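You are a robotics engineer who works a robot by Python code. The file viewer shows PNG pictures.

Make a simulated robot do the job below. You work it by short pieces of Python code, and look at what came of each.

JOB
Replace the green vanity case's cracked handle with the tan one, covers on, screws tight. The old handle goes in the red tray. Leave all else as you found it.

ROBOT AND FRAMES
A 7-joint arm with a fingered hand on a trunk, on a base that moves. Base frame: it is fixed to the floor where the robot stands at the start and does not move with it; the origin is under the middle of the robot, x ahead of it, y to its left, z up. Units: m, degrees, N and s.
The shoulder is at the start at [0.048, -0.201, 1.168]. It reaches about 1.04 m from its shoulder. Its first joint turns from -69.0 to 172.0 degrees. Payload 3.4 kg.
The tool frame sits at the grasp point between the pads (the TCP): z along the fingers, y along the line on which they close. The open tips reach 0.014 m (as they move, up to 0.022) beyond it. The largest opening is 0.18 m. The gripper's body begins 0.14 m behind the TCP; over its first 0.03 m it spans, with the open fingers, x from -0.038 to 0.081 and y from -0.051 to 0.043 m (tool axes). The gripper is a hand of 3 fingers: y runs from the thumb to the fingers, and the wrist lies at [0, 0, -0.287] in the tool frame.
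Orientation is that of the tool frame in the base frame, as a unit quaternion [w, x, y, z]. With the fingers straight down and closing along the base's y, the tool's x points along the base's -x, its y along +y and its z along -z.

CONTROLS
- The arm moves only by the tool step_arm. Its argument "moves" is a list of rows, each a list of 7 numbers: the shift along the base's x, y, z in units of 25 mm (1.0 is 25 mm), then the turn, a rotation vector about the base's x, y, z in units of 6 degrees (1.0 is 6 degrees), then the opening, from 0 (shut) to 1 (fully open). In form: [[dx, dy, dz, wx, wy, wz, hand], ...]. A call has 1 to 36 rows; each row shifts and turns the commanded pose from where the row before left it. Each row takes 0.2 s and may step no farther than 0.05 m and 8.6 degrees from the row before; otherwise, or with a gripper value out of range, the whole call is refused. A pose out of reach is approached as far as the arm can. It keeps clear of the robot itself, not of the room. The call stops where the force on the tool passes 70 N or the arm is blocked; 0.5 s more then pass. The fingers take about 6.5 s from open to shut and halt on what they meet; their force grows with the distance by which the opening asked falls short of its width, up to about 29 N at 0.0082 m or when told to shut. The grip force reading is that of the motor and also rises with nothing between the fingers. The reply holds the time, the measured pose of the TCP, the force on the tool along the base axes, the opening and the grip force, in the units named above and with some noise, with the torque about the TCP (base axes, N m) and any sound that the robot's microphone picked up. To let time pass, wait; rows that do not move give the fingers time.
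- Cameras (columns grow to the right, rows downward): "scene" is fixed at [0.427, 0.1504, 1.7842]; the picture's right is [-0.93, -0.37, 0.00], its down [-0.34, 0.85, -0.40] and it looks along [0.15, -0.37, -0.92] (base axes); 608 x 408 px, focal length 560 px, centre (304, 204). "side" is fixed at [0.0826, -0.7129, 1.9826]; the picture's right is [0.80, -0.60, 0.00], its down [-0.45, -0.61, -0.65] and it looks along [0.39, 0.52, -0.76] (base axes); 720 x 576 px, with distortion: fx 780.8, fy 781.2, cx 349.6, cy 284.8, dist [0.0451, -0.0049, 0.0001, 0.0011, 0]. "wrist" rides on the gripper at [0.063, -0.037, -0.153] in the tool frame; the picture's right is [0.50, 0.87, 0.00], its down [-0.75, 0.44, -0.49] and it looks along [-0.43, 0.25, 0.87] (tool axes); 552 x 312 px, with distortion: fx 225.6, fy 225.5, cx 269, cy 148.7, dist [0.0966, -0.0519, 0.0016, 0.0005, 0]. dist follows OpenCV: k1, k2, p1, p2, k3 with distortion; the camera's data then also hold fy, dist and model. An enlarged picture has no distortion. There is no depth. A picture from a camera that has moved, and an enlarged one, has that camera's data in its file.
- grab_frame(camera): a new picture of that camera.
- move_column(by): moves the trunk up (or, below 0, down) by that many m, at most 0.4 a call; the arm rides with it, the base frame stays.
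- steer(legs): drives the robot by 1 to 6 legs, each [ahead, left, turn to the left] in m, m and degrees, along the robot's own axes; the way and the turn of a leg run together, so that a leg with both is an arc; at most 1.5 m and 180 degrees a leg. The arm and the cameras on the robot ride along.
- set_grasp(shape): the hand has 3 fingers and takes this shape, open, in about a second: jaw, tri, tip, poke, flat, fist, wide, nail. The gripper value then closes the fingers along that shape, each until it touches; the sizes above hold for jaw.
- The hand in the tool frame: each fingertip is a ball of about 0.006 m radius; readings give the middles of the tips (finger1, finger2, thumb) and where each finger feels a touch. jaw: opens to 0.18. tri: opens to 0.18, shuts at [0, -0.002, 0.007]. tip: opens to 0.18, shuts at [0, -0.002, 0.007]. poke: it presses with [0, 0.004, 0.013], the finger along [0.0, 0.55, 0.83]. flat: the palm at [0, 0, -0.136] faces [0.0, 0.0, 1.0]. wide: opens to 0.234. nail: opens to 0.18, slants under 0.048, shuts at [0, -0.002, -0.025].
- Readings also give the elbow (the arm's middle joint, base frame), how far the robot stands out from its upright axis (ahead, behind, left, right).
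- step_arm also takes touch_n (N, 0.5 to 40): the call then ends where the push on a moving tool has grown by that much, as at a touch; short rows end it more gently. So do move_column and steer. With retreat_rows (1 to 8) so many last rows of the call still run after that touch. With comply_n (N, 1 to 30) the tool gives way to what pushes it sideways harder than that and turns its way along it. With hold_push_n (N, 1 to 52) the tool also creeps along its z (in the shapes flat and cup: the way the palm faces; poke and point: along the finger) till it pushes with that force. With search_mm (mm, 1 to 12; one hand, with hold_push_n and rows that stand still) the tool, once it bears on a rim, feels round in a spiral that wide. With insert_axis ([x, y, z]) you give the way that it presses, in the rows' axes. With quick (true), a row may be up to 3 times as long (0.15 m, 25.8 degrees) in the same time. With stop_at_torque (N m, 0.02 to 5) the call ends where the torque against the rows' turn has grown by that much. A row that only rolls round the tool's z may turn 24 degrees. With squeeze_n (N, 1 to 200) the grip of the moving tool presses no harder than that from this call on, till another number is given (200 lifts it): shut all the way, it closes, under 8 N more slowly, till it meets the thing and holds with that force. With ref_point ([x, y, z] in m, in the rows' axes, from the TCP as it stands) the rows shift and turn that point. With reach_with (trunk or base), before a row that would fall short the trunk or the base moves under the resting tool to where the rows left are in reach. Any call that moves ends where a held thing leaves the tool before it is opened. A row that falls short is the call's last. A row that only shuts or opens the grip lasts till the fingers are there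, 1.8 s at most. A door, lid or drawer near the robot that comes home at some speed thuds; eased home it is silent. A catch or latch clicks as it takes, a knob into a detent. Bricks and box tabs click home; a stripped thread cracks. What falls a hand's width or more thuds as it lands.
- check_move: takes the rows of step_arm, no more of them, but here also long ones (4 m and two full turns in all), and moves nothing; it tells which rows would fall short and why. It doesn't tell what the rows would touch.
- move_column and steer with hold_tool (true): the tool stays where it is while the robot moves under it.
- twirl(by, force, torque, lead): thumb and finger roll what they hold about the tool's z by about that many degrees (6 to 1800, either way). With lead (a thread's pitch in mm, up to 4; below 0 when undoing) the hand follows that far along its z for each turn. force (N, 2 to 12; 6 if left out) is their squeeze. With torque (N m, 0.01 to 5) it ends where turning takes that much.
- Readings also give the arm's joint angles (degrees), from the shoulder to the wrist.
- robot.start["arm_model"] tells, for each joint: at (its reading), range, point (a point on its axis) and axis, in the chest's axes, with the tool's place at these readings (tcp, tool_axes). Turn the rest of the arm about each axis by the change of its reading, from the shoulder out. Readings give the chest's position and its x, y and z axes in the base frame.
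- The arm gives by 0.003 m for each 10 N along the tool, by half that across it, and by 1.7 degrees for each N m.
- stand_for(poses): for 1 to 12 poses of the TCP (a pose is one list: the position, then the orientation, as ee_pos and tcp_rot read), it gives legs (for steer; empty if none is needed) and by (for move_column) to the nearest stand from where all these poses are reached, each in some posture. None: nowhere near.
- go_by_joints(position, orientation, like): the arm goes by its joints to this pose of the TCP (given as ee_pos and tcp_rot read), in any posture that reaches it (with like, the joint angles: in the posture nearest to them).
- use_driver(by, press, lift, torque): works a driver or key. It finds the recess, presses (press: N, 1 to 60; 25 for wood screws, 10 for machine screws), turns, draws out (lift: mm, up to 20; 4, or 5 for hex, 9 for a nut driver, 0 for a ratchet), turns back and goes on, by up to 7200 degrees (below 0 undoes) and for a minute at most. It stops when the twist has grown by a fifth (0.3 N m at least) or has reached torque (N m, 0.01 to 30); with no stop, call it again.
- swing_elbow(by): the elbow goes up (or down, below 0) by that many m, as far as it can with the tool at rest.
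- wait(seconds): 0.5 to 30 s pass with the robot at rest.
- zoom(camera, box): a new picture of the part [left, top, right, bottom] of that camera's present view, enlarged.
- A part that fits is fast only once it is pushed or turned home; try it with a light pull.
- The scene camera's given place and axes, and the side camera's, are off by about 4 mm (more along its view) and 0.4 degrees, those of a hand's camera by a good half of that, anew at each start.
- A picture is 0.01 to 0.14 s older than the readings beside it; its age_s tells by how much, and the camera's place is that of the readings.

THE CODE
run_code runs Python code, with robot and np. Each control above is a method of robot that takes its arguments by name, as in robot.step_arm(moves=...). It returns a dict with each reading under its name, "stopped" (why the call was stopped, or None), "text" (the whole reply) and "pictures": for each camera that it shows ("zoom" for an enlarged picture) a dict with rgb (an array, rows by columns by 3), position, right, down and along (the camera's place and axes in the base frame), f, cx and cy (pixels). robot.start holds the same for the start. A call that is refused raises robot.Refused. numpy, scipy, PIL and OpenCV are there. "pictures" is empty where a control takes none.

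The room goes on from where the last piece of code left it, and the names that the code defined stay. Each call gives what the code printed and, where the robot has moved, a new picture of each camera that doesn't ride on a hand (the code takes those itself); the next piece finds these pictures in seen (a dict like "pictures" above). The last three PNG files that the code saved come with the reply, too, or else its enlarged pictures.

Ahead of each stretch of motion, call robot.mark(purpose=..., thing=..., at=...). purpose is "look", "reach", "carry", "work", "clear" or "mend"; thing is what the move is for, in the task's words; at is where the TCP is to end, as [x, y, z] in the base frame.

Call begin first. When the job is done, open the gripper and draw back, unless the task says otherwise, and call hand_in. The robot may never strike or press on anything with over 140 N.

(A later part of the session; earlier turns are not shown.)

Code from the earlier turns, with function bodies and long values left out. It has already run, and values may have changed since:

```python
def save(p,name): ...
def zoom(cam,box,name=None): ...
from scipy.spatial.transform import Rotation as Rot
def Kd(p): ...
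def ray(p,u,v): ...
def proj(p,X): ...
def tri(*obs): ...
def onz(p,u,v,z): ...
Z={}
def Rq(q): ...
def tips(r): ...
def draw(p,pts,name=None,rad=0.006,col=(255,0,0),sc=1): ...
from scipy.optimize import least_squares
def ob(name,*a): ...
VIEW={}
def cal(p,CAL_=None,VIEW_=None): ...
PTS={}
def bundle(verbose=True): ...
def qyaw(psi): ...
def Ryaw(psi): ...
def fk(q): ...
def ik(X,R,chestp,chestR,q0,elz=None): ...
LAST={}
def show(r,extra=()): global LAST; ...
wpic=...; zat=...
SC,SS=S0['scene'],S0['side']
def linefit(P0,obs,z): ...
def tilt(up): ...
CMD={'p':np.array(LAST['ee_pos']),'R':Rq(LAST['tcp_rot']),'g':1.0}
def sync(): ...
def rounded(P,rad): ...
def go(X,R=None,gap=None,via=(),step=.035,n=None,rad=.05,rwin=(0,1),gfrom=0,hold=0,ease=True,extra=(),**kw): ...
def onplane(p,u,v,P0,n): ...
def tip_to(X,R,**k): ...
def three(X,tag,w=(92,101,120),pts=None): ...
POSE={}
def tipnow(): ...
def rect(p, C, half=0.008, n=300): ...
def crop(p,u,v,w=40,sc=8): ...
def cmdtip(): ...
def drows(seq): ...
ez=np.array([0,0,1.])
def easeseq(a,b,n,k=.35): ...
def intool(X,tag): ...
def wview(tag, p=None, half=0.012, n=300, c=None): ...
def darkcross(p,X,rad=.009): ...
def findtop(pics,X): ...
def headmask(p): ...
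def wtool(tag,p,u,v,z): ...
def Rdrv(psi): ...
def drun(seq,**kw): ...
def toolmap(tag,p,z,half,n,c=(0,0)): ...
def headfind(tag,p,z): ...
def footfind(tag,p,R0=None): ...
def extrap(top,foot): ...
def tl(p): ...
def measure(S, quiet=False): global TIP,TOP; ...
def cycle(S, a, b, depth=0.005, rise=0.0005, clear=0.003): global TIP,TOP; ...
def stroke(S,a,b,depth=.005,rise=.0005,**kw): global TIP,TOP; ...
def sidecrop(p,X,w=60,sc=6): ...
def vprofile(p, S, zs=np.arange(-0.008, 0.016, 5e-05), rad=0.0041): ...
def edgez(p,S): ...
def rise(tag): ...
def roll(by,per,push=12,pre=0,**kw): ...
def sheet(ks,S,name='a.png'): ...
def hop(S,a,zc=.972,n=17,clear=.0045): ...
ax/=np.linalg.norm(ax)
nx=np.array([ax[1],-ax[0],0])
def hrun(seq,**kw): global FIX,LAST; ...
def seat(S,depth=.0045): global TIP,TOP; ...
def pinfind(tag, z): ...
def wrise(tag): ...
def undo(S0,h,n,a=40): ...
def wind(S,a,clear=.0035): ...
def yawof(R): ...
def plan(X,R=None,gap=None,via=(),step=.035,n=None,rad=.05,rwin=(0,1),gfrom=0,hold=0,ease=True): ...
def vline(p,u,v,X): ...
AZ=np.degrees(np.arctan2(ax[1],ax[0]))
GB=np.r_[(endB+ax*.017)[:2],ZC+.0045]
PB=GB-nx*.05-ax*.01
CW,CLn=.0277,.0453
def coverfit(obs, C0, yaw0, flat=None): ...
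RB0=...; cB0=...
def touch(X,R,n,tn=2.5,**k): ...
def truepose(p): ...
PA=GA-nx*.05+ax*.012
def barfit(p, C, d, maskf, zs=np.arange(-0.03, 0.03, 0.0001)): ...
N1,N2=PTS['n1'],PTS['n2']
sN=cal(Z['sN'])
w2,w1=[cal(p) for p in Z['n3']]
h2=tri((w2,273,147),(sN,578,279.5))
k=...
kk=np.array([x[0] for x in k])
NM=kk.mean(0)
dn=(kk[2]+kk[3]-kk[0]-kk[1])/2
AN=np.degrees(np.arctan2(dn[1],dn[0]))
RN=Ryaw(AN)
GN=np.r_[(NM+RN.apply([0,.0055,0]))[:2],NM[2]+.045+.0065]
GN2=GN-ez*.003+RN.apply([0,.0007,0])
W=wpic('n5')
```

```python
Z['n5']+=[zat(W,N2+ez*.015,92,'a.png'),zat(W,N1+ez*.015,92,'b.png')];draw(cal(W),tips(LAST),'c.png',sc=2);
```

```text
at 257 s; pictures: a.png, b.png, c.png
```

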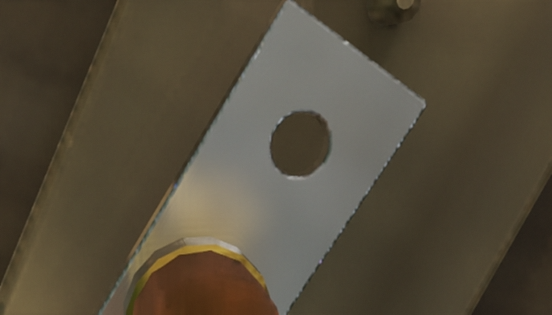

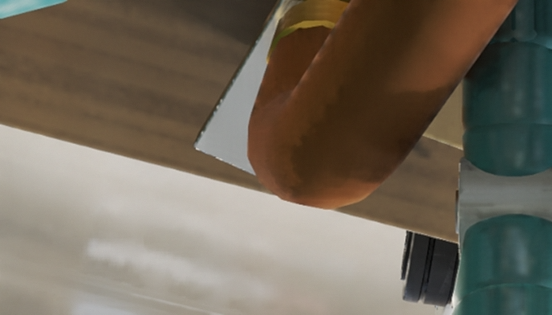

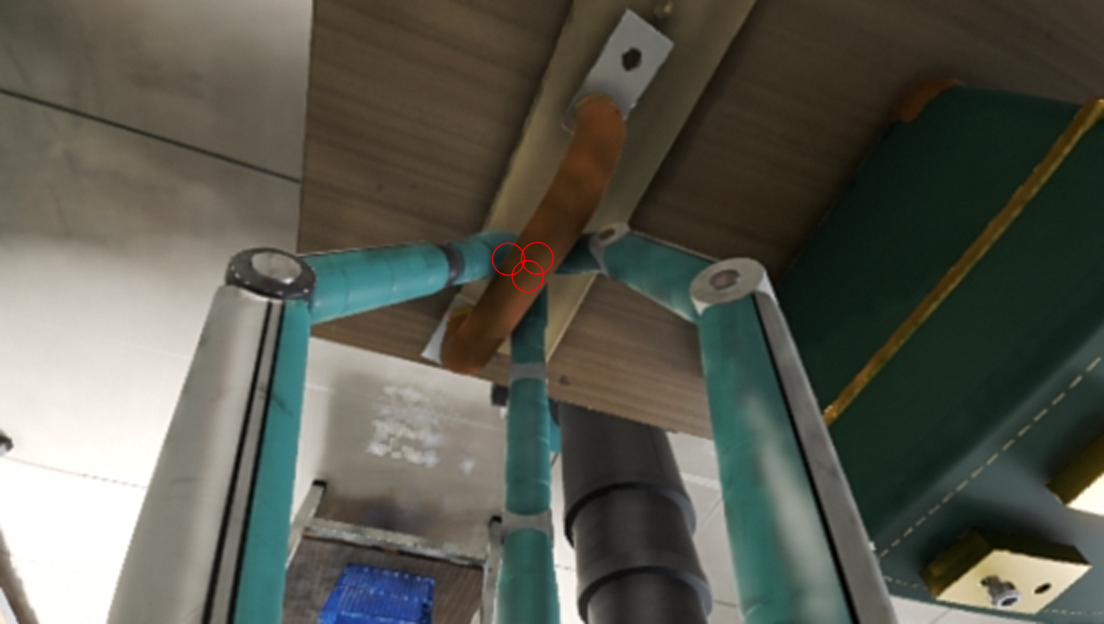

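```python
HM={'hA':[.074,0,0],'hB':[-.074,0,0],'A+':[.0848,.0097,0],'A-':[.0848,-.0097,0],'B+':[-.0848,.0097,0],'B-':[-.0848,-.0097,0],'a+':[.0445,.0097,0],'a-':[.0445,-.0097,0],'b+':[-.0445,.0097,0],'b-':[-.0445,-.0097,0]}
def handlefit(obs,C0,az):
    def pose(x): return x[:3],Rot.from_euler('z',x[5])*Rot.from_rotvec([x[3],x[4],0])
    def f(x):
        c,R=pose(x);return np.concatenate([proj(cal(p),c+R.apply(HM[k]))[0]-[u,v] for p,k,u,v in obs]+[[x[3]*20]])
    s=least_squares(f,np.r_[C0,0,0,np.radians(az)],x_scale=[1e-3]*3+[1e-2]*3);c,R=pose(s.x)
    print('handle',c,'roll/pitch/az',np.degrees(s.x[3:]).round(1),'rms',np.sqrt(np.mean(s.fun**2)).round(1));return c,R
_,s,wa,wb=Z['n5']
cH,RHn=handlefit([(wa,'hB',300.5,144),(wa,'B-',289,-1),(wa,'B+',427,103),(wb,'A-',194,147),(s,'hA',143,348),(s,'A-',107,335),(s,'A+',116,377),(s,'hB',578,243),(s,'B-',600,217),(s,'a+',236,347)],NM,AN)
cT=intool(cH,'n5');daz=RHn.as_euler('ZYX',degrees=True)[0]-yawof(POSE['n5'][1]);print(cT,daz)
PM=(PTS['hA']+PTS['hB'])/2
RP=Ryaw(AZ-daz);GP=np.r_[PM[:2],.917]-RP.apply(cT)
robot.mark(purpose='carry',thing='tan handle onto the pins',at=[float(GP[0]),float(GP[1]),float(GP[2]-.018)])
r=go(GP,RP,via=[np.r_[GN[:2],1.0],np.r_[GP[:2],.995]],rad=.05,step=.026,rwin=(.3,.85),extra=['fingertips'])
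def hview(tag,z):
    W=wpic(tag);POSE[tag]=truepose(W)
    Z[tag]=[zat(W,np.r_[PTS['hB'][:2],z],110,'a.png'),zat(SC,np.r_[PTS['hA'][:2],z],101,'b.png'),zat(SS,np.r_[(PTS['hA']-ax*.03)[:2],z],120,'c.png'),zat(W,np.r_[PTS['hA'][:2],z],92)]
hview('n6',.915)
```

```text
handle [0.5631 0.1977 0.8088] roll/pitch/az [  3.2   2.5 159.2] rms 2.7
[ 0.0004 -0.0059  0.0307] -1.2340281429636661
t 262.9 pos [0.5354, -0.0802, 0.9465] psi/tilt [83.1 -0.2 -0. ] F [0.8, -0.5, -1.0] T [-0.03, 0.01, -0.02] gap 0.0055 gf 15.4 stopped None
  fingertips [[0.0026, -0.0005, 0.0073], [-0.0041, -0.0012, 0.007], [0.0002, -0.0085, 0.0042]]
  * joints allow a turn about the tool's z of [100.0, -250.0]
  rows 28 err mm [ 1.2 -0.8 -1.2] deg [-0.01 -0.16 -0.06]
at 263 s; pictures: scene, side, a.png, b.png, c.png
```

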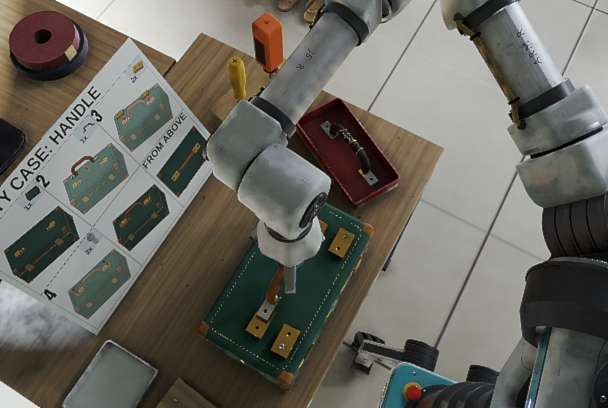

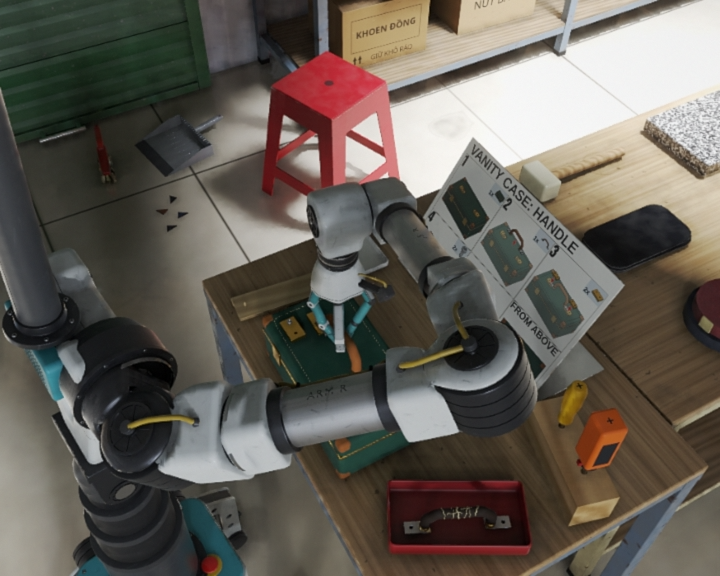

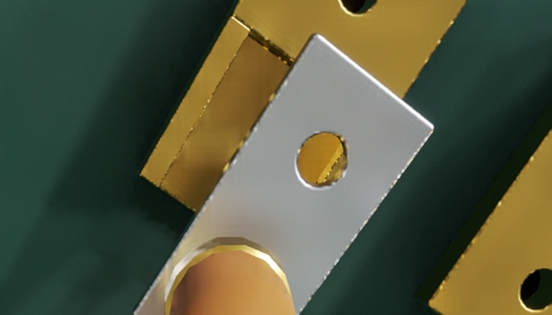

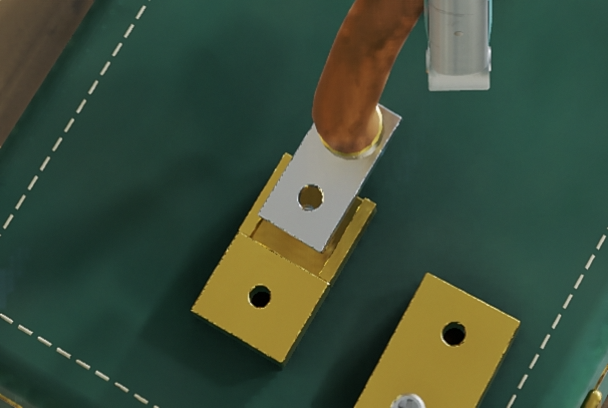

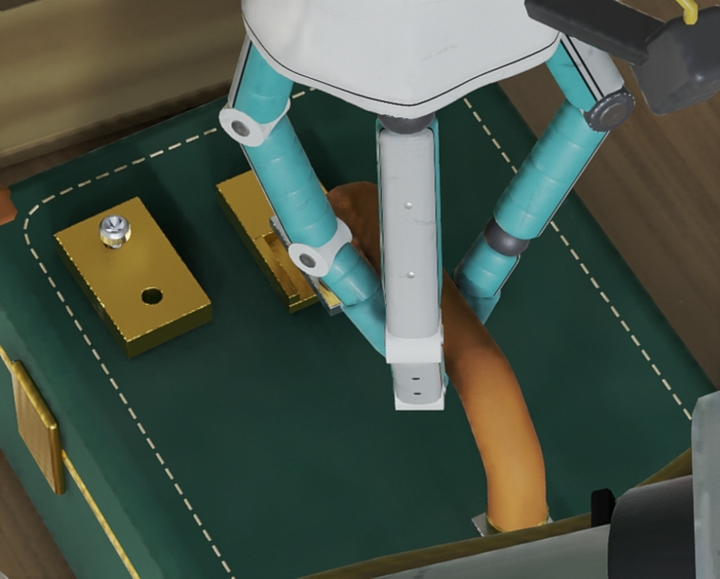

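```python
ZS=.8994;e=Z['e1']
SEAT={}
for k,uv in {'Bo+':(324.5,80),'Bo-':(408,124),'Bi-':(327,265),'Bi+':(238.5,218),'Bj+':(282,148),'Bj-':(368,193),'Bp+':(293,153.5),'Bp-':(358,187),'Bt':(345,135.5)}.items(): SEAT[k]=onz(cal(e[0]),*uv,ZS)
for k,uv in {'Ao+':(188,297),'Ao-':(279.5,350),'Ai-':(372.5,191),'Ai+':(282,141),'Aj+':(235,219),'Aj-':(326,272),'At':(256,284.5)}.items(): SEAT[k]=onz(cal(e[1]),*uv,ZS)
SEAT['Bpin']=onz(cal(e[0]),304.5,198,.9056);SEAT['Apin']=onz(cal(e[1]),304,200,.9056)
def cc(X): return np.array([(X-PM)@nx,(X-PM)@ax,X[2]])
for k,X in SEAT.items(): print(k,X,cc(X))
def fixview(tag,obs):
    # shift of a wrist view so that known points fit
    def f(x): return np.concatenate([proj(cal(p,VIEW_={tag:np.r_[x,0,0,0]}),X)[0]-[u,v] for p,X,u,v in obs]+[x/.001])
    s=least_squares(f,np.zeros(3),x_scale=1e-3);VIEW[tag]=np.r_[s.x,0,0,0];print('view shift mm',(s.x*1e3).round(1),'res',s.fun[:-3].round(1))
w,c,s,wA=Z['n6']
fixview('n6',[(w,SEAT['Bi+'],139.5,175),(w,SEAT['Bp+'],250.5,31),(w,SEAT['Bj+'],233,17)])
print('scene check',proj(cal(c),[SEAT['At'],SEAT['Ao+']]))
cH,RHn=handlefit([(w,'hB',322,159.5),(w,'B-',315,33),(w,'B+',434.5,127),(c,'hA',310.5,197),(c,'A-',258,215),(c,'A+',322,251),(c,'a+',402,117),(s,'b+',472,517)],np.r_[PM[:2],.915],AZ)
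def hrep():
    for k in 'AB': X=cH+RHn.apply(HM['h'+k]);print(k,'hole - pin (across, along) mm',((cc(X)-cc(SEAT[k+'pin']))*1e3).round(1))
hrep()
P_=[cH+RHn.apply(v) for v in HM.values()]
draw(cal(wA),P_,'a.png',rad=.0005);draw(cal(s),P_,'b.png',rad=.0005);
```

```text
Bo+ [ 0.5379 -0.191   0.8994] [ 0.0134 -0.1097  0.8994]
Bo- [ 0.5111 -0.1872  0.8994] [-0.0137 -0.1096  0.8994]
Bi- [ 0.5173 -0.1396  0.8994] [-0.0142 -0.0617  0.8994]
Bi+ [ 0.5452 -0.1434  0.8994] [ 0.014  -0.0616  0.8994]
Bj+ [ 0.5416 -0.1673  0.8994] [ 0.0137 -0.0857  0.8994]
Bj- [ 0.5143 -0.1637  0.8994] [-0.0138 -0.0859  0.8994]
Bp+ [ 0.5381 -0.1669  0.8994] [ 0.0102 -0.0858  0.8994]
Bp- [ 0.5175 -0.1643  0.8994] [-0.0105 -0.0861  0.8994]
Bt [ 0.5264 -0.1774  0.8994] [ 0.0001 -0.0978  0.8994]
Ao+ [0.5692 0.0263 0.8994] [0.0139 0.1098 0.8994]
Ao- [0.5416 0.0301 0.8994] [-0.014   0.1097  0.8994]
Ai- [ 0.5351 -0.0172  0.8994] [-0.0138  0.062   0.8994]
Ai+ [ 0.5627 -0.0207  0.8994] [0.014  0.0624 0.8994]
Aj+ [0.566  0.003  0.8994] [0.014  0.0863 0.8994]
Aj- [0.5382 0.007  0.8994] [-0.0141  0.0864  0.8994]
At [0.554  0.0168 0.8994] [0.0002 0.0983 0.8994]
Bpin [ 0.5295 -0.1536  0.9056] [-0.0001 -0.0738  0.9056]
Apin [ 0.5501 -0.0072  0.9056] [-0.0003  0.074   0.9056]
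view shift mm [-0.4  0.2 -0.6] res [-0.8  0.1  1.6 -0.  -0.9 -0.1]
scene check [[259.6478 296.7828]
 [191.6258 309.2829]]
handle [ 0.5376 -0.0823  0.921 ] roll/pitch/az [ 2.4  3.6 80.8] rms 0.6
A hole - pin (across, along) mm [-0.5 -2.3 10.7]
B hole - pin (across, along) mm [-3.3 -2.1 20.1]
at 263 s; pictures: a.png, b.png
```

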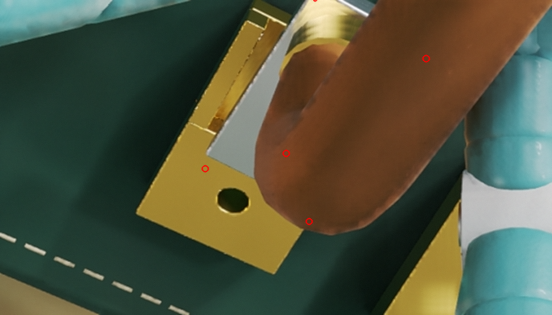

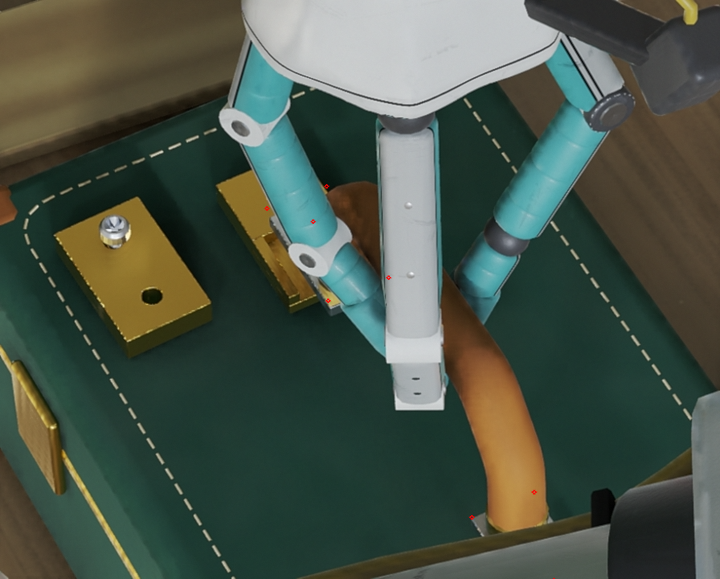

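```python
def fixview(tag,obs):
    def f(x): return np.concatenate([proj(cal(p,VIEW_={tag:x}),X)[0]-[u,v] for p,X,u,v in obs]+[x[:3]/.001,x[3:]/.003])
    s=least_squares(f,np.zeros(6),x_scale=1e-3);VIEW[tag]=s.x;print('view shift mm',(s.x[:3]*1e3).round(1),np.degrees(s.x[3:]).round(2),'res',s.fun[:-6].round(1))
fixview('n6',[(w,SEAT['Bi+'],139.5,175),(w,SEAT['Bp+'],250.5,31),(w,SEAT['Bj+'],233,17),(wA,SEAT['Ao+'],136,213),(wA,SEAT['Ao-'],277,273.5),(wA,SEAT['At'],232.5,200.5)])
cH,RHn=handlefit([(w,'hB',322,159.5),(w,'B-',315,33),(w,'B+',434.5,127),(c,'hA',310.5,197),(c,'A-',258,215),(c,'A+',322,251),(c,'a+',402,117),(s,'b+',472,517),(s,'a+',331,309),(s,'A+',270,218),(wA,'A-',207,153)],np.r_[PM[:2],.915],AZ)
hrep()
```

```text
view shift mm [-0.4  0.   0.2] [ 0.08 -0.    0.07] res [-1.   0.6  1.7 -0.2 -0.9 -0.2  0.8 -0.2 -0.8 -0.1  0.   0.2]
handle [ 0.5381 -0.0825  0.9191] roll/pitch/az [ 0.8  5.5 80.7] rms 1.0
A hole - pin (across, along) mm [ 0.2 -2.6  6.4]
B hole - pin (across, along) mm [-3.1 -2.1 20.6]
at 263 s; pictures: none, as the robot has not moved
```

```python
def nudge(pivot,shift,dyaw):
    Rz=Rot.from_euler('z',dyaw,degrees=True);Pm=POSE[list(POSE)[-1]][0]
    return CMD['p']+(pivot+Rz.apply(Pm-pivot)-Pm)+shift,Rz*CMD['R']
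X,R=nudge(cH+RHn.apply(HM['hA']),-.0002*nx+.0025*ax,1.25)
r=go(X-ez*.0075,R,via=[X-ez*.001],rad=.002,n=6,rwin=(0,.45))
hview('n7',.908)
```

```text
t 264.3 pos [0.5362, -0.0784, 0.9387] psi/tilt [84.1 -0.2  0.2] F [1.1, -0.4, 0.2] T [0.0, -0.01, 0.0] gap 0.0055 gf 16.2 stopped None
  * joints allow a turn about the tool's z of [110.0, -250.0]
  rows 6 err mm [ 0.3 -1.2 -1.5] deg [ 0.15 -0.17 -0.33]
at 264 s; pictures: scene, side, a.png, b.png, c.png
```

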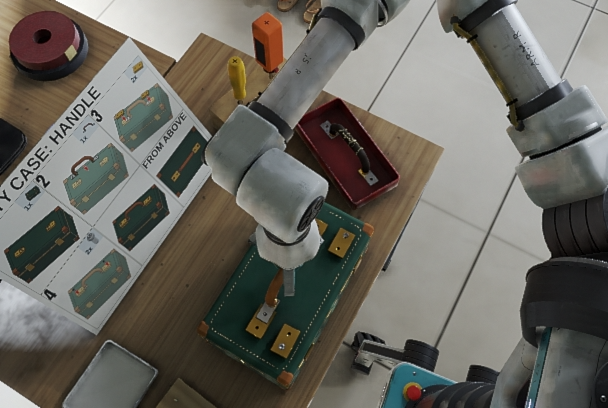

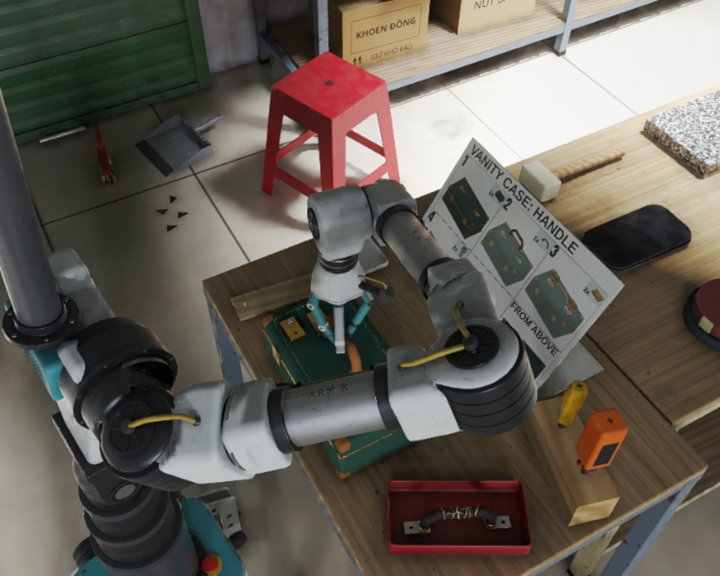

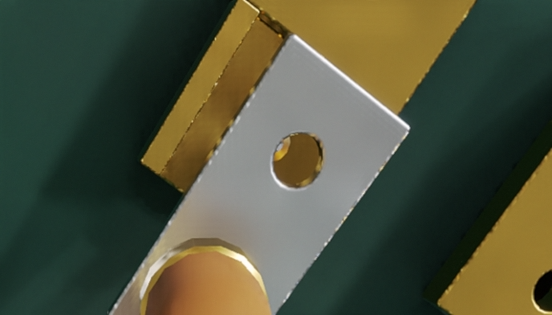

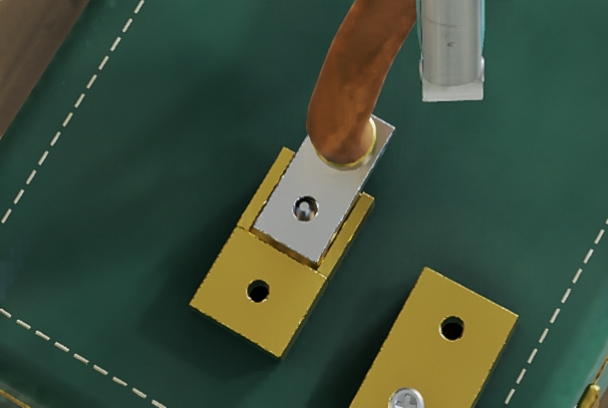

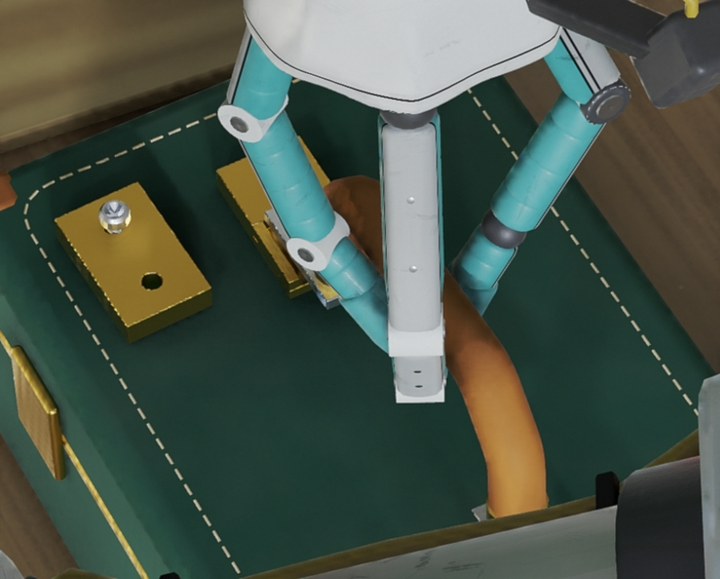

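```python
w,c,s,wA=Z['n7']
fixview('n7',[(w,SEAT['Bi+'],139.5,161),(w,SEAT['Bp+'],260,10)])
cH,RHn=handlefit([(w,'hB',297.5,161),(w,'B-',293,34),(w,'B+',410,128),(c,'hA',305.5,209),(c,'A-',254,227),(c,'A+',318,263),(c,'a+',396,129),(s,'b+',473,511),(s,'a+',327,302),(s,'A+',265,212)],np.r_[PM[:2],.91],AZ)
hrep()
```

```text
view shift mm [-0.3  0.6 -0.3] [-0.02 -0.05  0.07] res [-1.1 -0.1  1.   0.2]
handle [ 0.5389 -0.0794  0.9113] roll/pitch/az [-1.   5.1 81.4] rms 1.3
A hole - pin (across, along) mm [-0.2  0.7 -0.9]
B hole - pin (across, along) mm [-1.9  1.1 12.3]
at 264 s; pictures: none, as the robot has not moved
```

```python
X,R=nudge(cH+RHn.apply(HM['hA']),.0001*nx-.0007*ax,.7)
r=go(X-ez*.008-ax*.001,R,via=[X-ez*.003],rad=.002,n=5,rwin=(0,.5))
hview('n8',.903)
```

```text
t 265.6 pos [0.5373, -0.078, 0.9307] psi/tilt [85.1  0.2  0.3] F [-1.1, -0.9, -0.1] T [0.03, 0.01, -0.01] gap 0.0055 gf 15.8 stopped None
  * joints allow a turn about the tool's z of [110.0, -250.0]
  rows 5 err mm [ 0.7  1.1 -1.5] deg [ 0.25  0.23 -0.06]
at 266 s; pictures: scene, side, a.png, b.png, c.png
```

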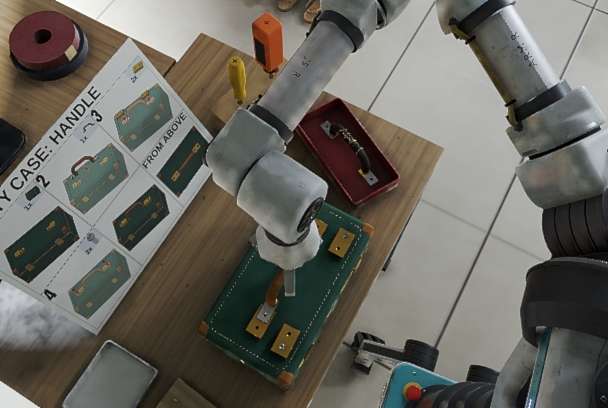

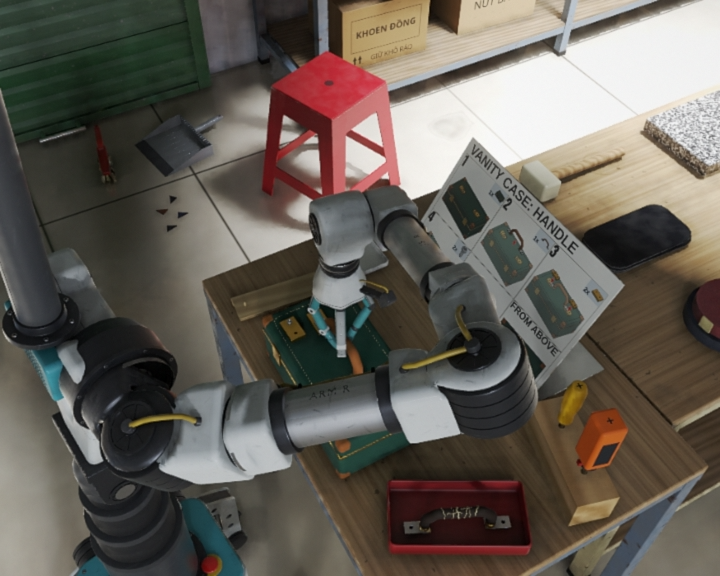

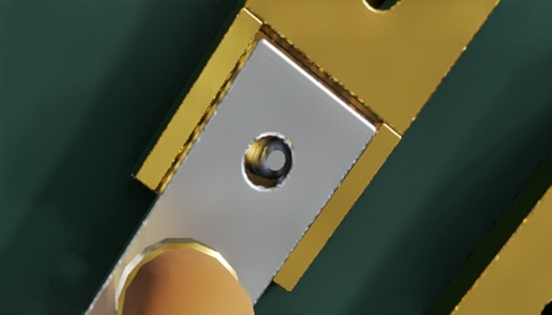

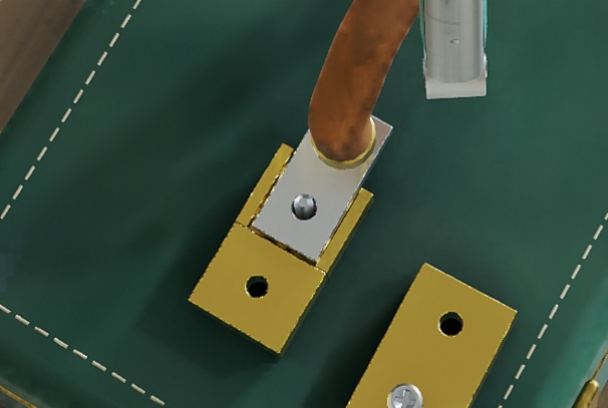

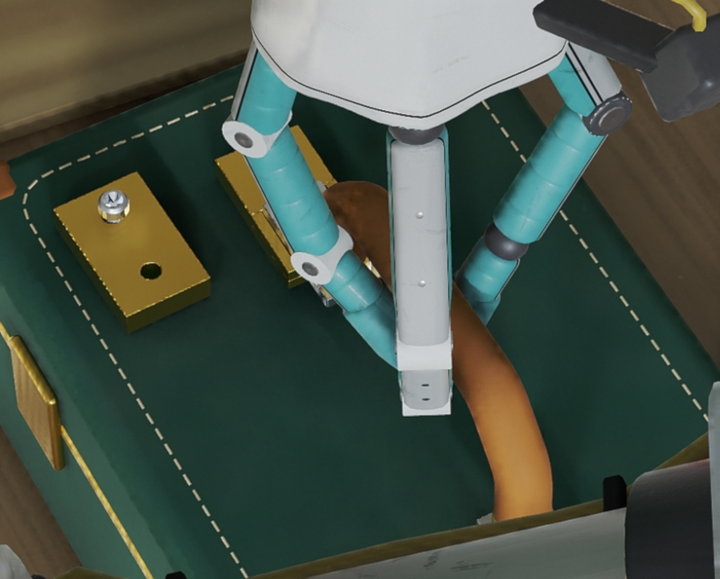

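```python
X=CMD['p']-ez*.007-ax*.002-nx*.0007
r=go(X,n=4)
robot.mark(purpose='clear',thing='tan handle',at=[float(X[0]),float(X[1]),1.0])
r=go(X-nx*.0015,gap=.056,n=2,hold=4,extra=['fingertips'])
hview('n9',.9)
```

```text
t 266.7 pos [0.5357, -0.0802, 0.9253] psi/tilt [85.1  0.2  0.3] F [0.4, 0.2, 0.0] T [-0.03, -0.03, 0.03] gap 0.0055 gf 16.1 stopped stopped in row 4: the held thing left the tool; the commanded pose is now the measured one
  * joints allow a turn about the tool's z of [100.0, -250.0]
  * stopped in row 4 the held thing left the tool; the commanded pose is now the measured one
  rows 4 err mm [0.  0.8 0.1] deg [ 0.25  0.23 -0.06]
t 268.6 pos [0.5354, -0.0807, 0.9254] psi/tilt [85.1  0.2  0.2] F [-0.1, -0.8, 0.9] T [-0.02, -0.01, -0.01] gap 0.0561 gf 0.1 stopped None
  fingertips [[0.0303, 0.0169, 0.0067], [-0.0297, 0.0171, 0.0074], [0.0005, -0.034, 0.0066]]
  * mean force [-0.16, 0.1, -0.15]
  * joints allow a turn about the tool's z of [100.0, -250.0]
  rows 6 err mm [1.2 0.  0.2] deg [-0.08 -0.08  0.  ]
at 269 s; pictures: scene, side, a.png, b.png, c.png
```

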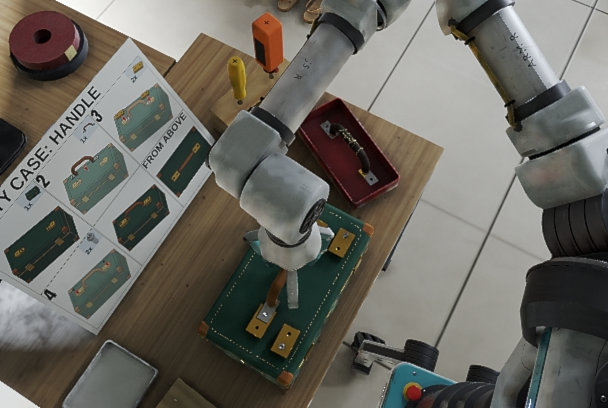

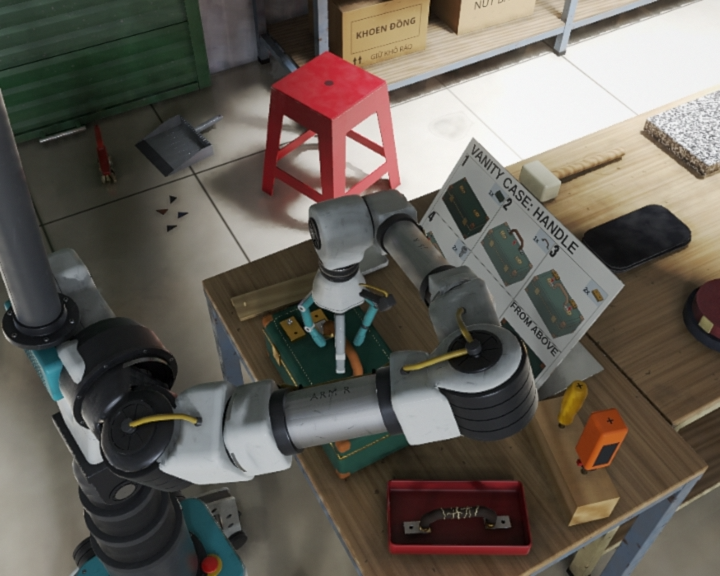

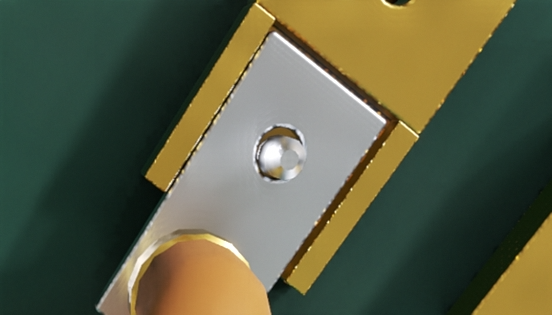

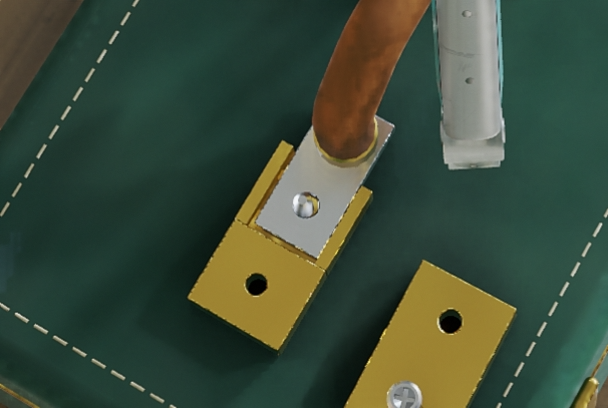

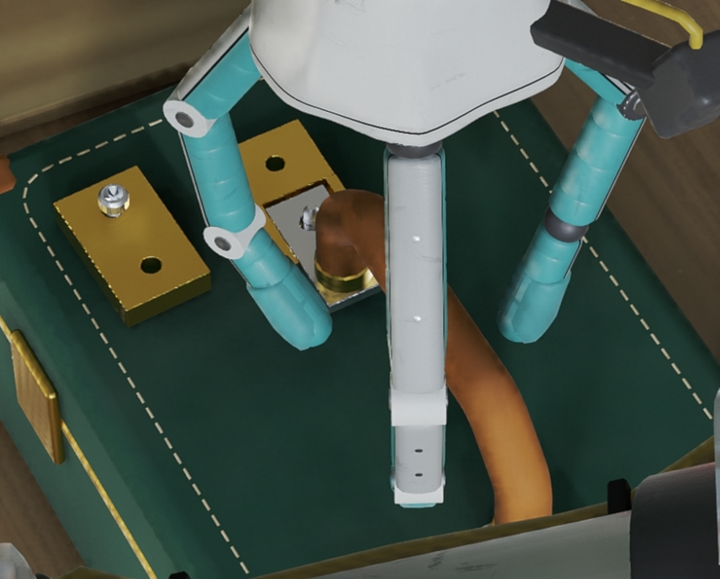

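```python
e=Z['e1']
cB,RcB=coverfit([(e[0],1,486,141),(e[0],2,573,184),(e[0],3,497,321),(e[0],4,408,275),(e[0],'h',470.5,266.5),(e[2],'h',346.5,492),(e[2],3,302,486),(e[2],4,362,457),(e[2],1,423,547)],PB,262)
cA,RcA=coverfit([(e[1],3,423,260),(e[1],4,516.5,308),(e[1],'h',450.5,321),(e[2],1,94,152),(e[2],2,149,124),(e[2],3,204,200),(e[2],4,143,229),(e[2],'h',161,195.5)],PA,82)
def az(R): v=R.apply([0,1,0]);return np.degrees(np.arctan2(v[1],v[0]))%360
assert abs(az(RcB)-262)<6 and np.linalg.norm((cB-PB)[:2])<.012
QB=np.r_[(cB+RcB.apply([0,CLn/2-.0155,0]))[:2],.9042];RB2=Ryaw(az(RcB)-150)
robot.mark(purpose='reach',thing='right cover',at=[float(x) for x in QB])
r=go(QB+ez*.0025,RB2,gap=.043,gfrom=.4,via=[np.r_[CMD['p'][:2],1.005],np.r_[QB[:2],1.0]],rad=.035,step=.028,rwin=(.3,.8),extra=['fingertips'])
three(QB,'p1',w=(130,101,120),pts=list(tips(LAST)));
```

```text
cover centre [ 0.4783 -0.166   0.8995] tilt xy [-0.3  2.8] screw end az 262.3 rms 1.1
cover centre [0.504  0.0187 0.8998] tilt xy [ 1.6 -1.4] screw end az 84.8 rms 0.9
t 272.0 pos [0.4781, -0.1737, 0.9064] psi/tilt [112.2  -0.1   0.2] F [0.0, -0.8, -0.7] T [0.01, 0.0, -0.01] gap 0.0418 gf 0.0 stopped None
  fingertips [[0.0243, 0.0142, 0.0075], [-0.0237, 0.0137, 0.0062], [0.0002, -0.0286, 0.0064]]
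  * joints allow a turn about the tool's z of [120.0, -220.0]
  rows 15 err mm [ 0.7 -0.7 -0.3] deg [ 0.19 -0.13 -0.19]
at 272 s; pictures: scene, side, a.png, b.png, c.png
```

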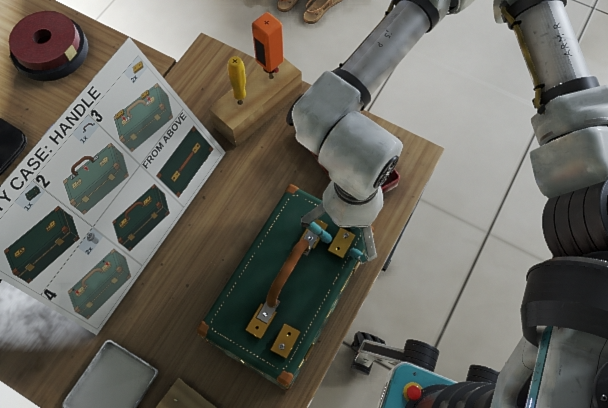

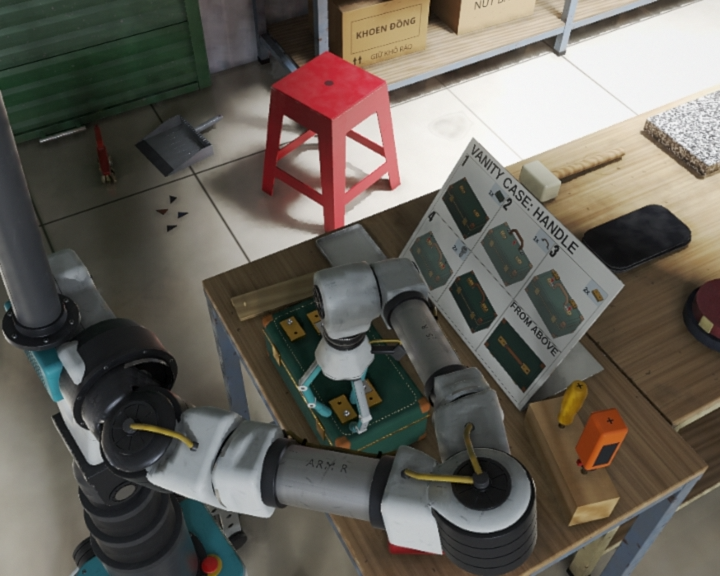

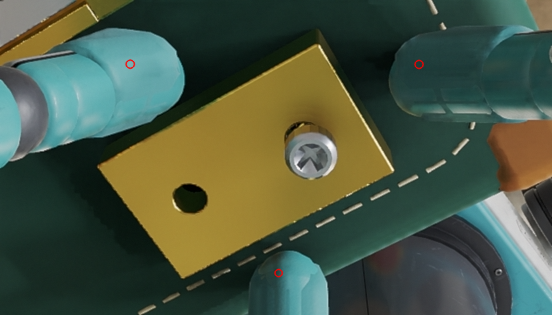

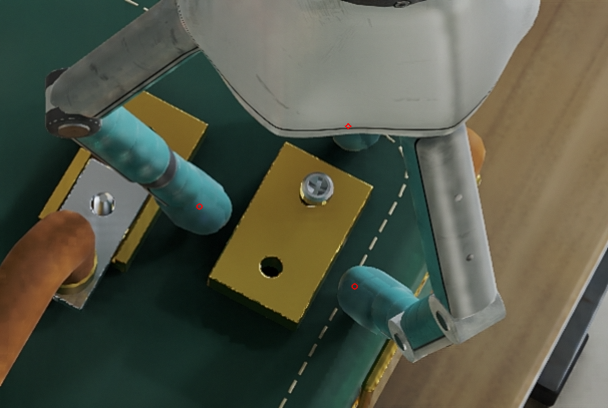

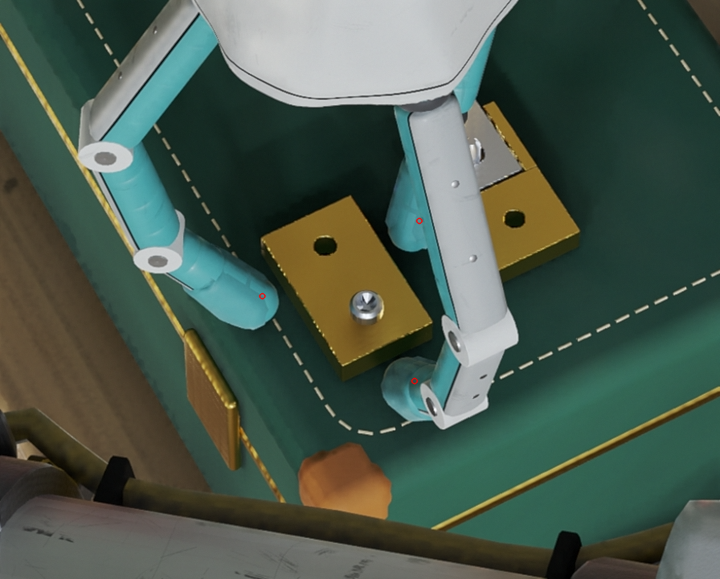

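```python
Q=np.r_[QB[:2]+[.0003,.0003],.9027]
r=go(Q,RB2,gap=.039,n=2)
r=go(Q,RB2,gap=0,n=1,hold=2,squeeze_n=8,extra=['fingertips'])
three(QB,'p2',w=(130,101,120))
assert r['finger_gap']>.026 and all(t is not None for t in r['touch'])
robot.mark(purpose='carry',thing='right cover onto its seat',at=[float(GB[0]),float(GB[1]),0.912])
r=go(Q+ez*.012,RB2,n=3,extra=['fingertips'])
three(QB,'p3',w=(130,101,120));
```

```text
t 273.0 pos [0.4766, -0.1725, 0.9051] psi/tilt [112.2  -0.1   0.2] F [0.2, 0.2, 5.3] T [0.01, -0.04, -0.07] gap 0.039 gf 0.0 stopped None
  * touch [[0.0198, 0.012, 0.0138], [-0.0204, 0.012, 0.0143], [0.001, -0.0251, 0.0135]]
  * joints allow a turn about the tool's z of [120.0, -220.0]
  rows 2 err mm [-1.1  0.2  2.4] deg [ 0.19 -0.13 -0.19]
t 274.5 pos [0.4758, -0.1721, 0.9039] psi/tilt [112.   -0.    0.4] F [-0.4, 1.8, 5.6] T [0.07, 0.08, -0.06] gap 0.029 gf 8.0 stopped None
  fingertips [[0.0156, 0.0103, 0.0062], [-0.0191, 0.012, 0.0077], [0.0005, -0.0185, 0.0068]]
  * mean force [-0.8, 1.12, 6.62]
  * touch [[0.0117, 0.0082, 0.0064], [-0.0179, 0.0104, 0.0097], [-0.0017, -0.0152, 0.0067]]
  * joints allow a turn about the tool's z of [120.0, -220.0]
  rows 3 err mm [-1.9  0.6  1.2] deg [ 0.41 -0.   -0.35]
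t 275.7 pos [0.4765, -0.1727, 0.9146] psi/tilt [112.1  -0.1   0.2] F [0.4, 0.7, -1.2] T [-0.01, 0.01, 0.0] gap 0.0272 gf 7.7 stopped None
  fingertips [[0.0131, 0.0076, 0.0059], [-0.0181, 0.0115, 0.007], [0.0005, -0.0185, 0.0068]]
  * touch [[0.0088, 0.0061, 0.0056], [-0.0163, 0.0093, 0.007], [-0.0021, -0.0165, 0.0062]]
  * joints allow a turn about the tool's z of [120.0, -220.0]
  rows 3 err mm [-1.2  0.  -0.1] deg [ 0.19 -0.13 -0.29]
at 276 s; pictures: scene, side, a.png, b.png, c.png
```

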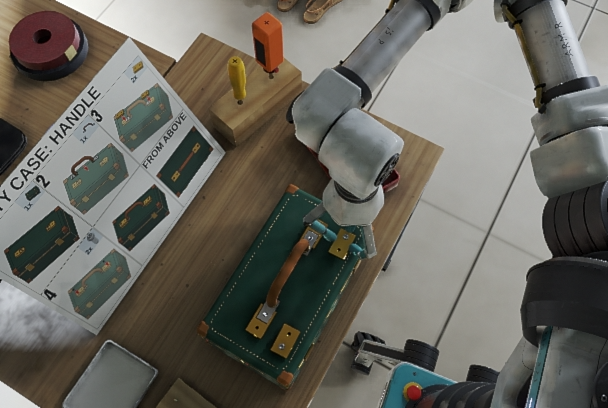

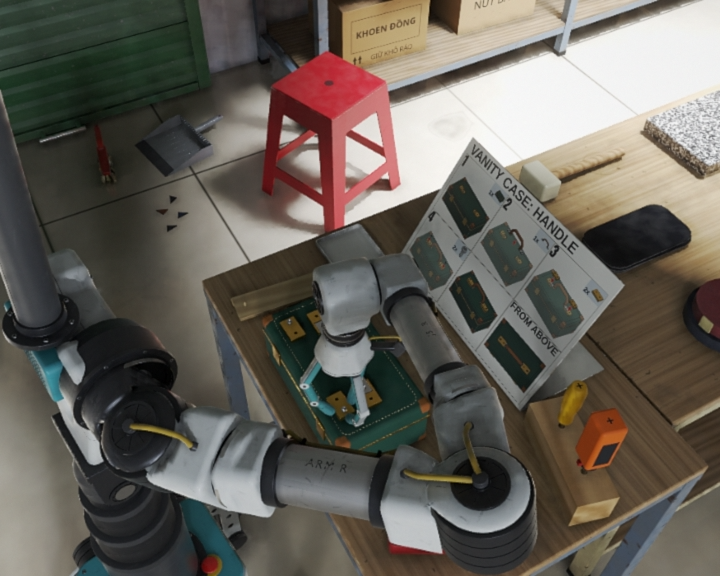

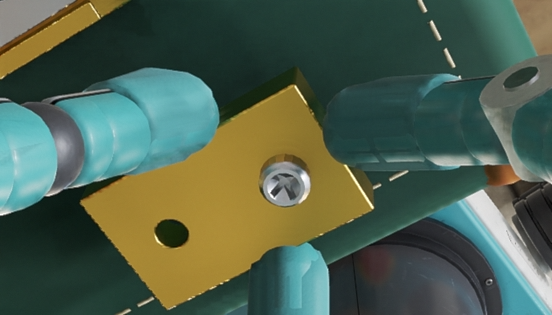

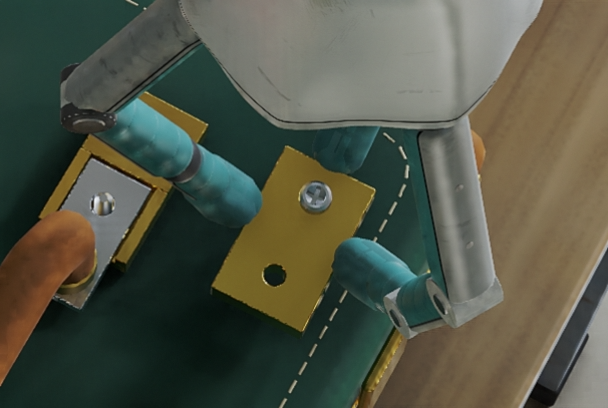

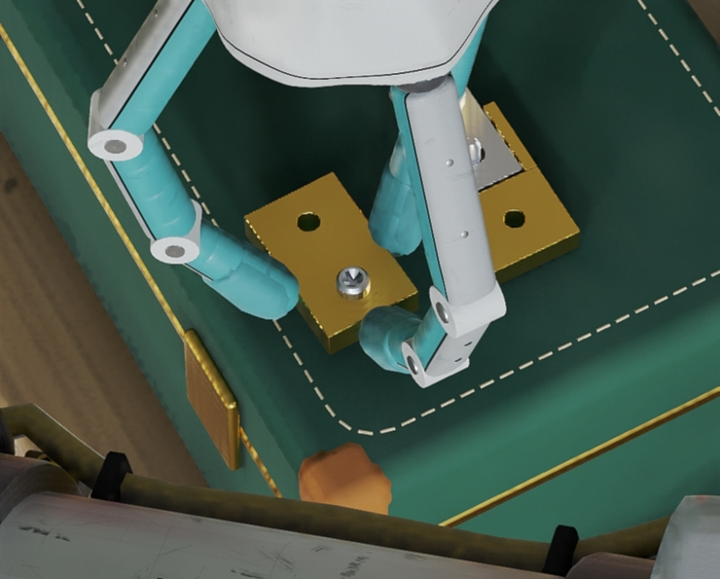

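```python
w,c,s=Z['p3'];POSE['p3']=truepose(w)
c3,R3=coverfit([(c,1,287,145.5),(c,2,376,189),(c,3,303,332),(c,4,211,286),(c,'h',274,275),(s,2,329,337),(s,3,245,216),(s,4,332,172),(s,1,417.5,290),(s,'h',308,222)],QB,262)
c3w,R3w=coverfit([(w,1,295,84),(w,2,373,209),(w,3,165,311),(w,4,79,201),(w,'h',171.5,234)],QB,262)
TB=SEAT['Bt']+ax*.0119;TA=SEAT['At']-ax*.0121;print(TB,TA,cB0)
cT=intool(c3w,'p3');cT[2]=intool(c3,'p3')[2];print(cT)
dy=(AZ+180)-(az(R3)+az(R3w))/2;RB3=Rot.from_euler('z',dy,degrees=True)*CMD['R']
X=np.r_[(TB-ax*.001)[:2],.9175]-RB3.apply(cT)
r=go(X,RB3,via=[np.r_[(CMD['p']-ax*.002)[:2],X[2]+.004],X+ez*.004-ax*.005-nx*.008],rad=.012,step=.012,extra=['fingertips'])
three(TB+ez*.01,'p4',w=(130,101,120));
```

```text
cover centre [ 0.4763 -0.1613  0.9083] tilt xy [-3.6 -0.4] screw end az 263.8 rms 0.7
cover centre [ 0.477  -0.1613  0.909 ] tilt xy [-1.6 -0.1] screw end az 262.6 rms 0.4
[ 0.5281 -0.1656  0.8994] [0.5523 0.0048 0.8994] [ 0.5279 -0.1658  0.9076]
[-0.0108 -0.0046  0.0059]
t 277.7 pos [0.526, -0.1787, 0.9232] psi/tilt [111.1  -0.4  -0. ] F [0.1, 0.4, -1.0] T [-0.03, 0.01, -0.01] gap 0.0272 gf 8.6 stopped None
  fingertips [[0.0131, 0.0076, 0.0059], [-0.0178, 0.0107, 0.0066], [0.0005, -0.0185, 0.0068]]
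  * touch [[0.0087, 0.0049, 0.0066], [-0.0163, 0.0078, 0.0068], [-0.0028, -0.0156, 0.0062]]
  * joints allow a turn about the tool's z of [130.0, -210.0]
  rows 8 err mm [-1.5 -0.4 -0.2] deg [-0.01 -0.41 -0.02]
at 278 s; pictures: scene, side, a.png, b.png, c.png
```

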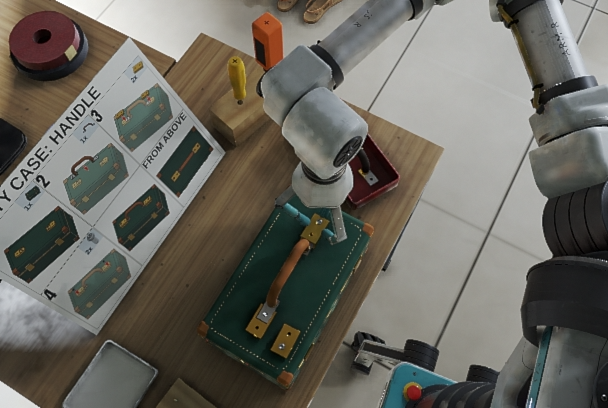

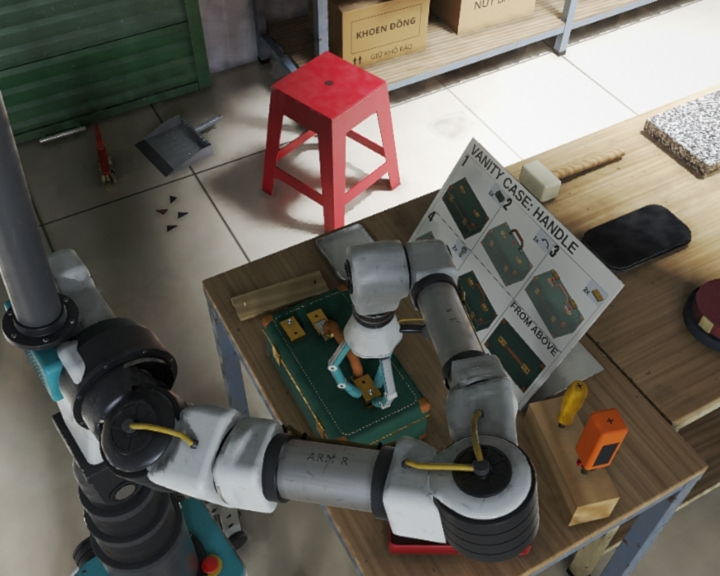

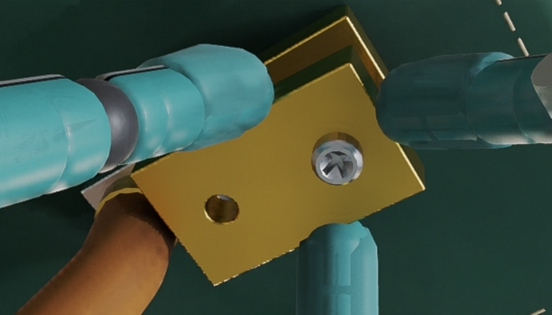

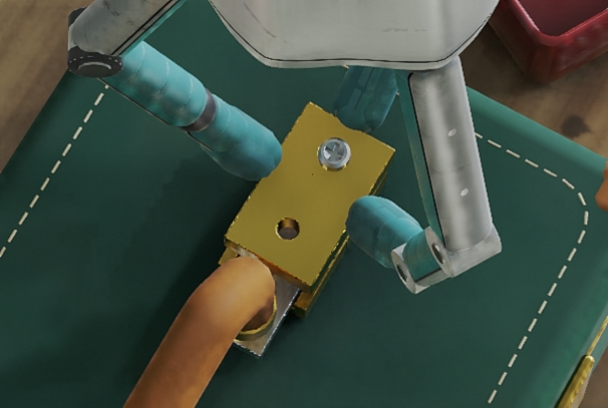

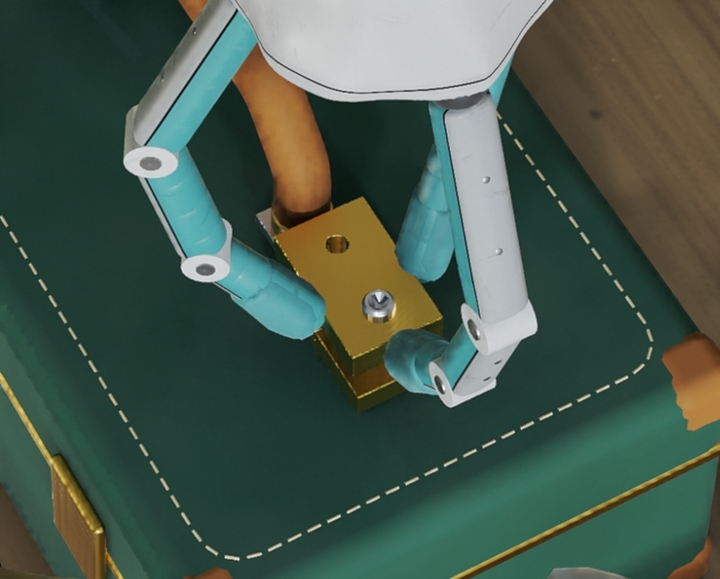

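```python
w,c,s=Z['p4'];POSE['p4']=truepose(w)
c4,R4=coverfit([(c,1,310,101),(c,2,395,149),(c,3,312,289),(c,4,223,239),(c,'h',288,228.5),(s,2,355,362),(s,3,273,237),(s,4,361,196),(s,1,444,316),(s,'h',337.5,243.5)],TB,262)
def crep(c,R,k):
    a=cc(c+R.apply([0,-.0121,-.008]))-cc(SEAT[k+'pin']);b=cc(c+R.apply([0,.0121,-.012]))-cc(SEAT[k+'t'])
    print('hole-pin mm',(a*1e3).round(1),' screw tip-thread mm',(b*1e3).round(1));return a,b
crep(cB0,RB0,'B');a,b=crep(c4,R4,'B')
```

```text
cover centre [ 0.5267 -0.1662  0.9176] tilt xy [-2.7 -2.7] screw end az 261.3 rms 1.5
hole-pin mm [ 0.1 -0.2 -6. ]  screw tip-thread mm [-0.1 -0.4 -3.7]
hole-pin mm [-0.4 -1.   3.5]  screw tip-thread mm [-0.8 -1.4  6.7]
at 278 s; pictures: none, as the robot has not moved
```

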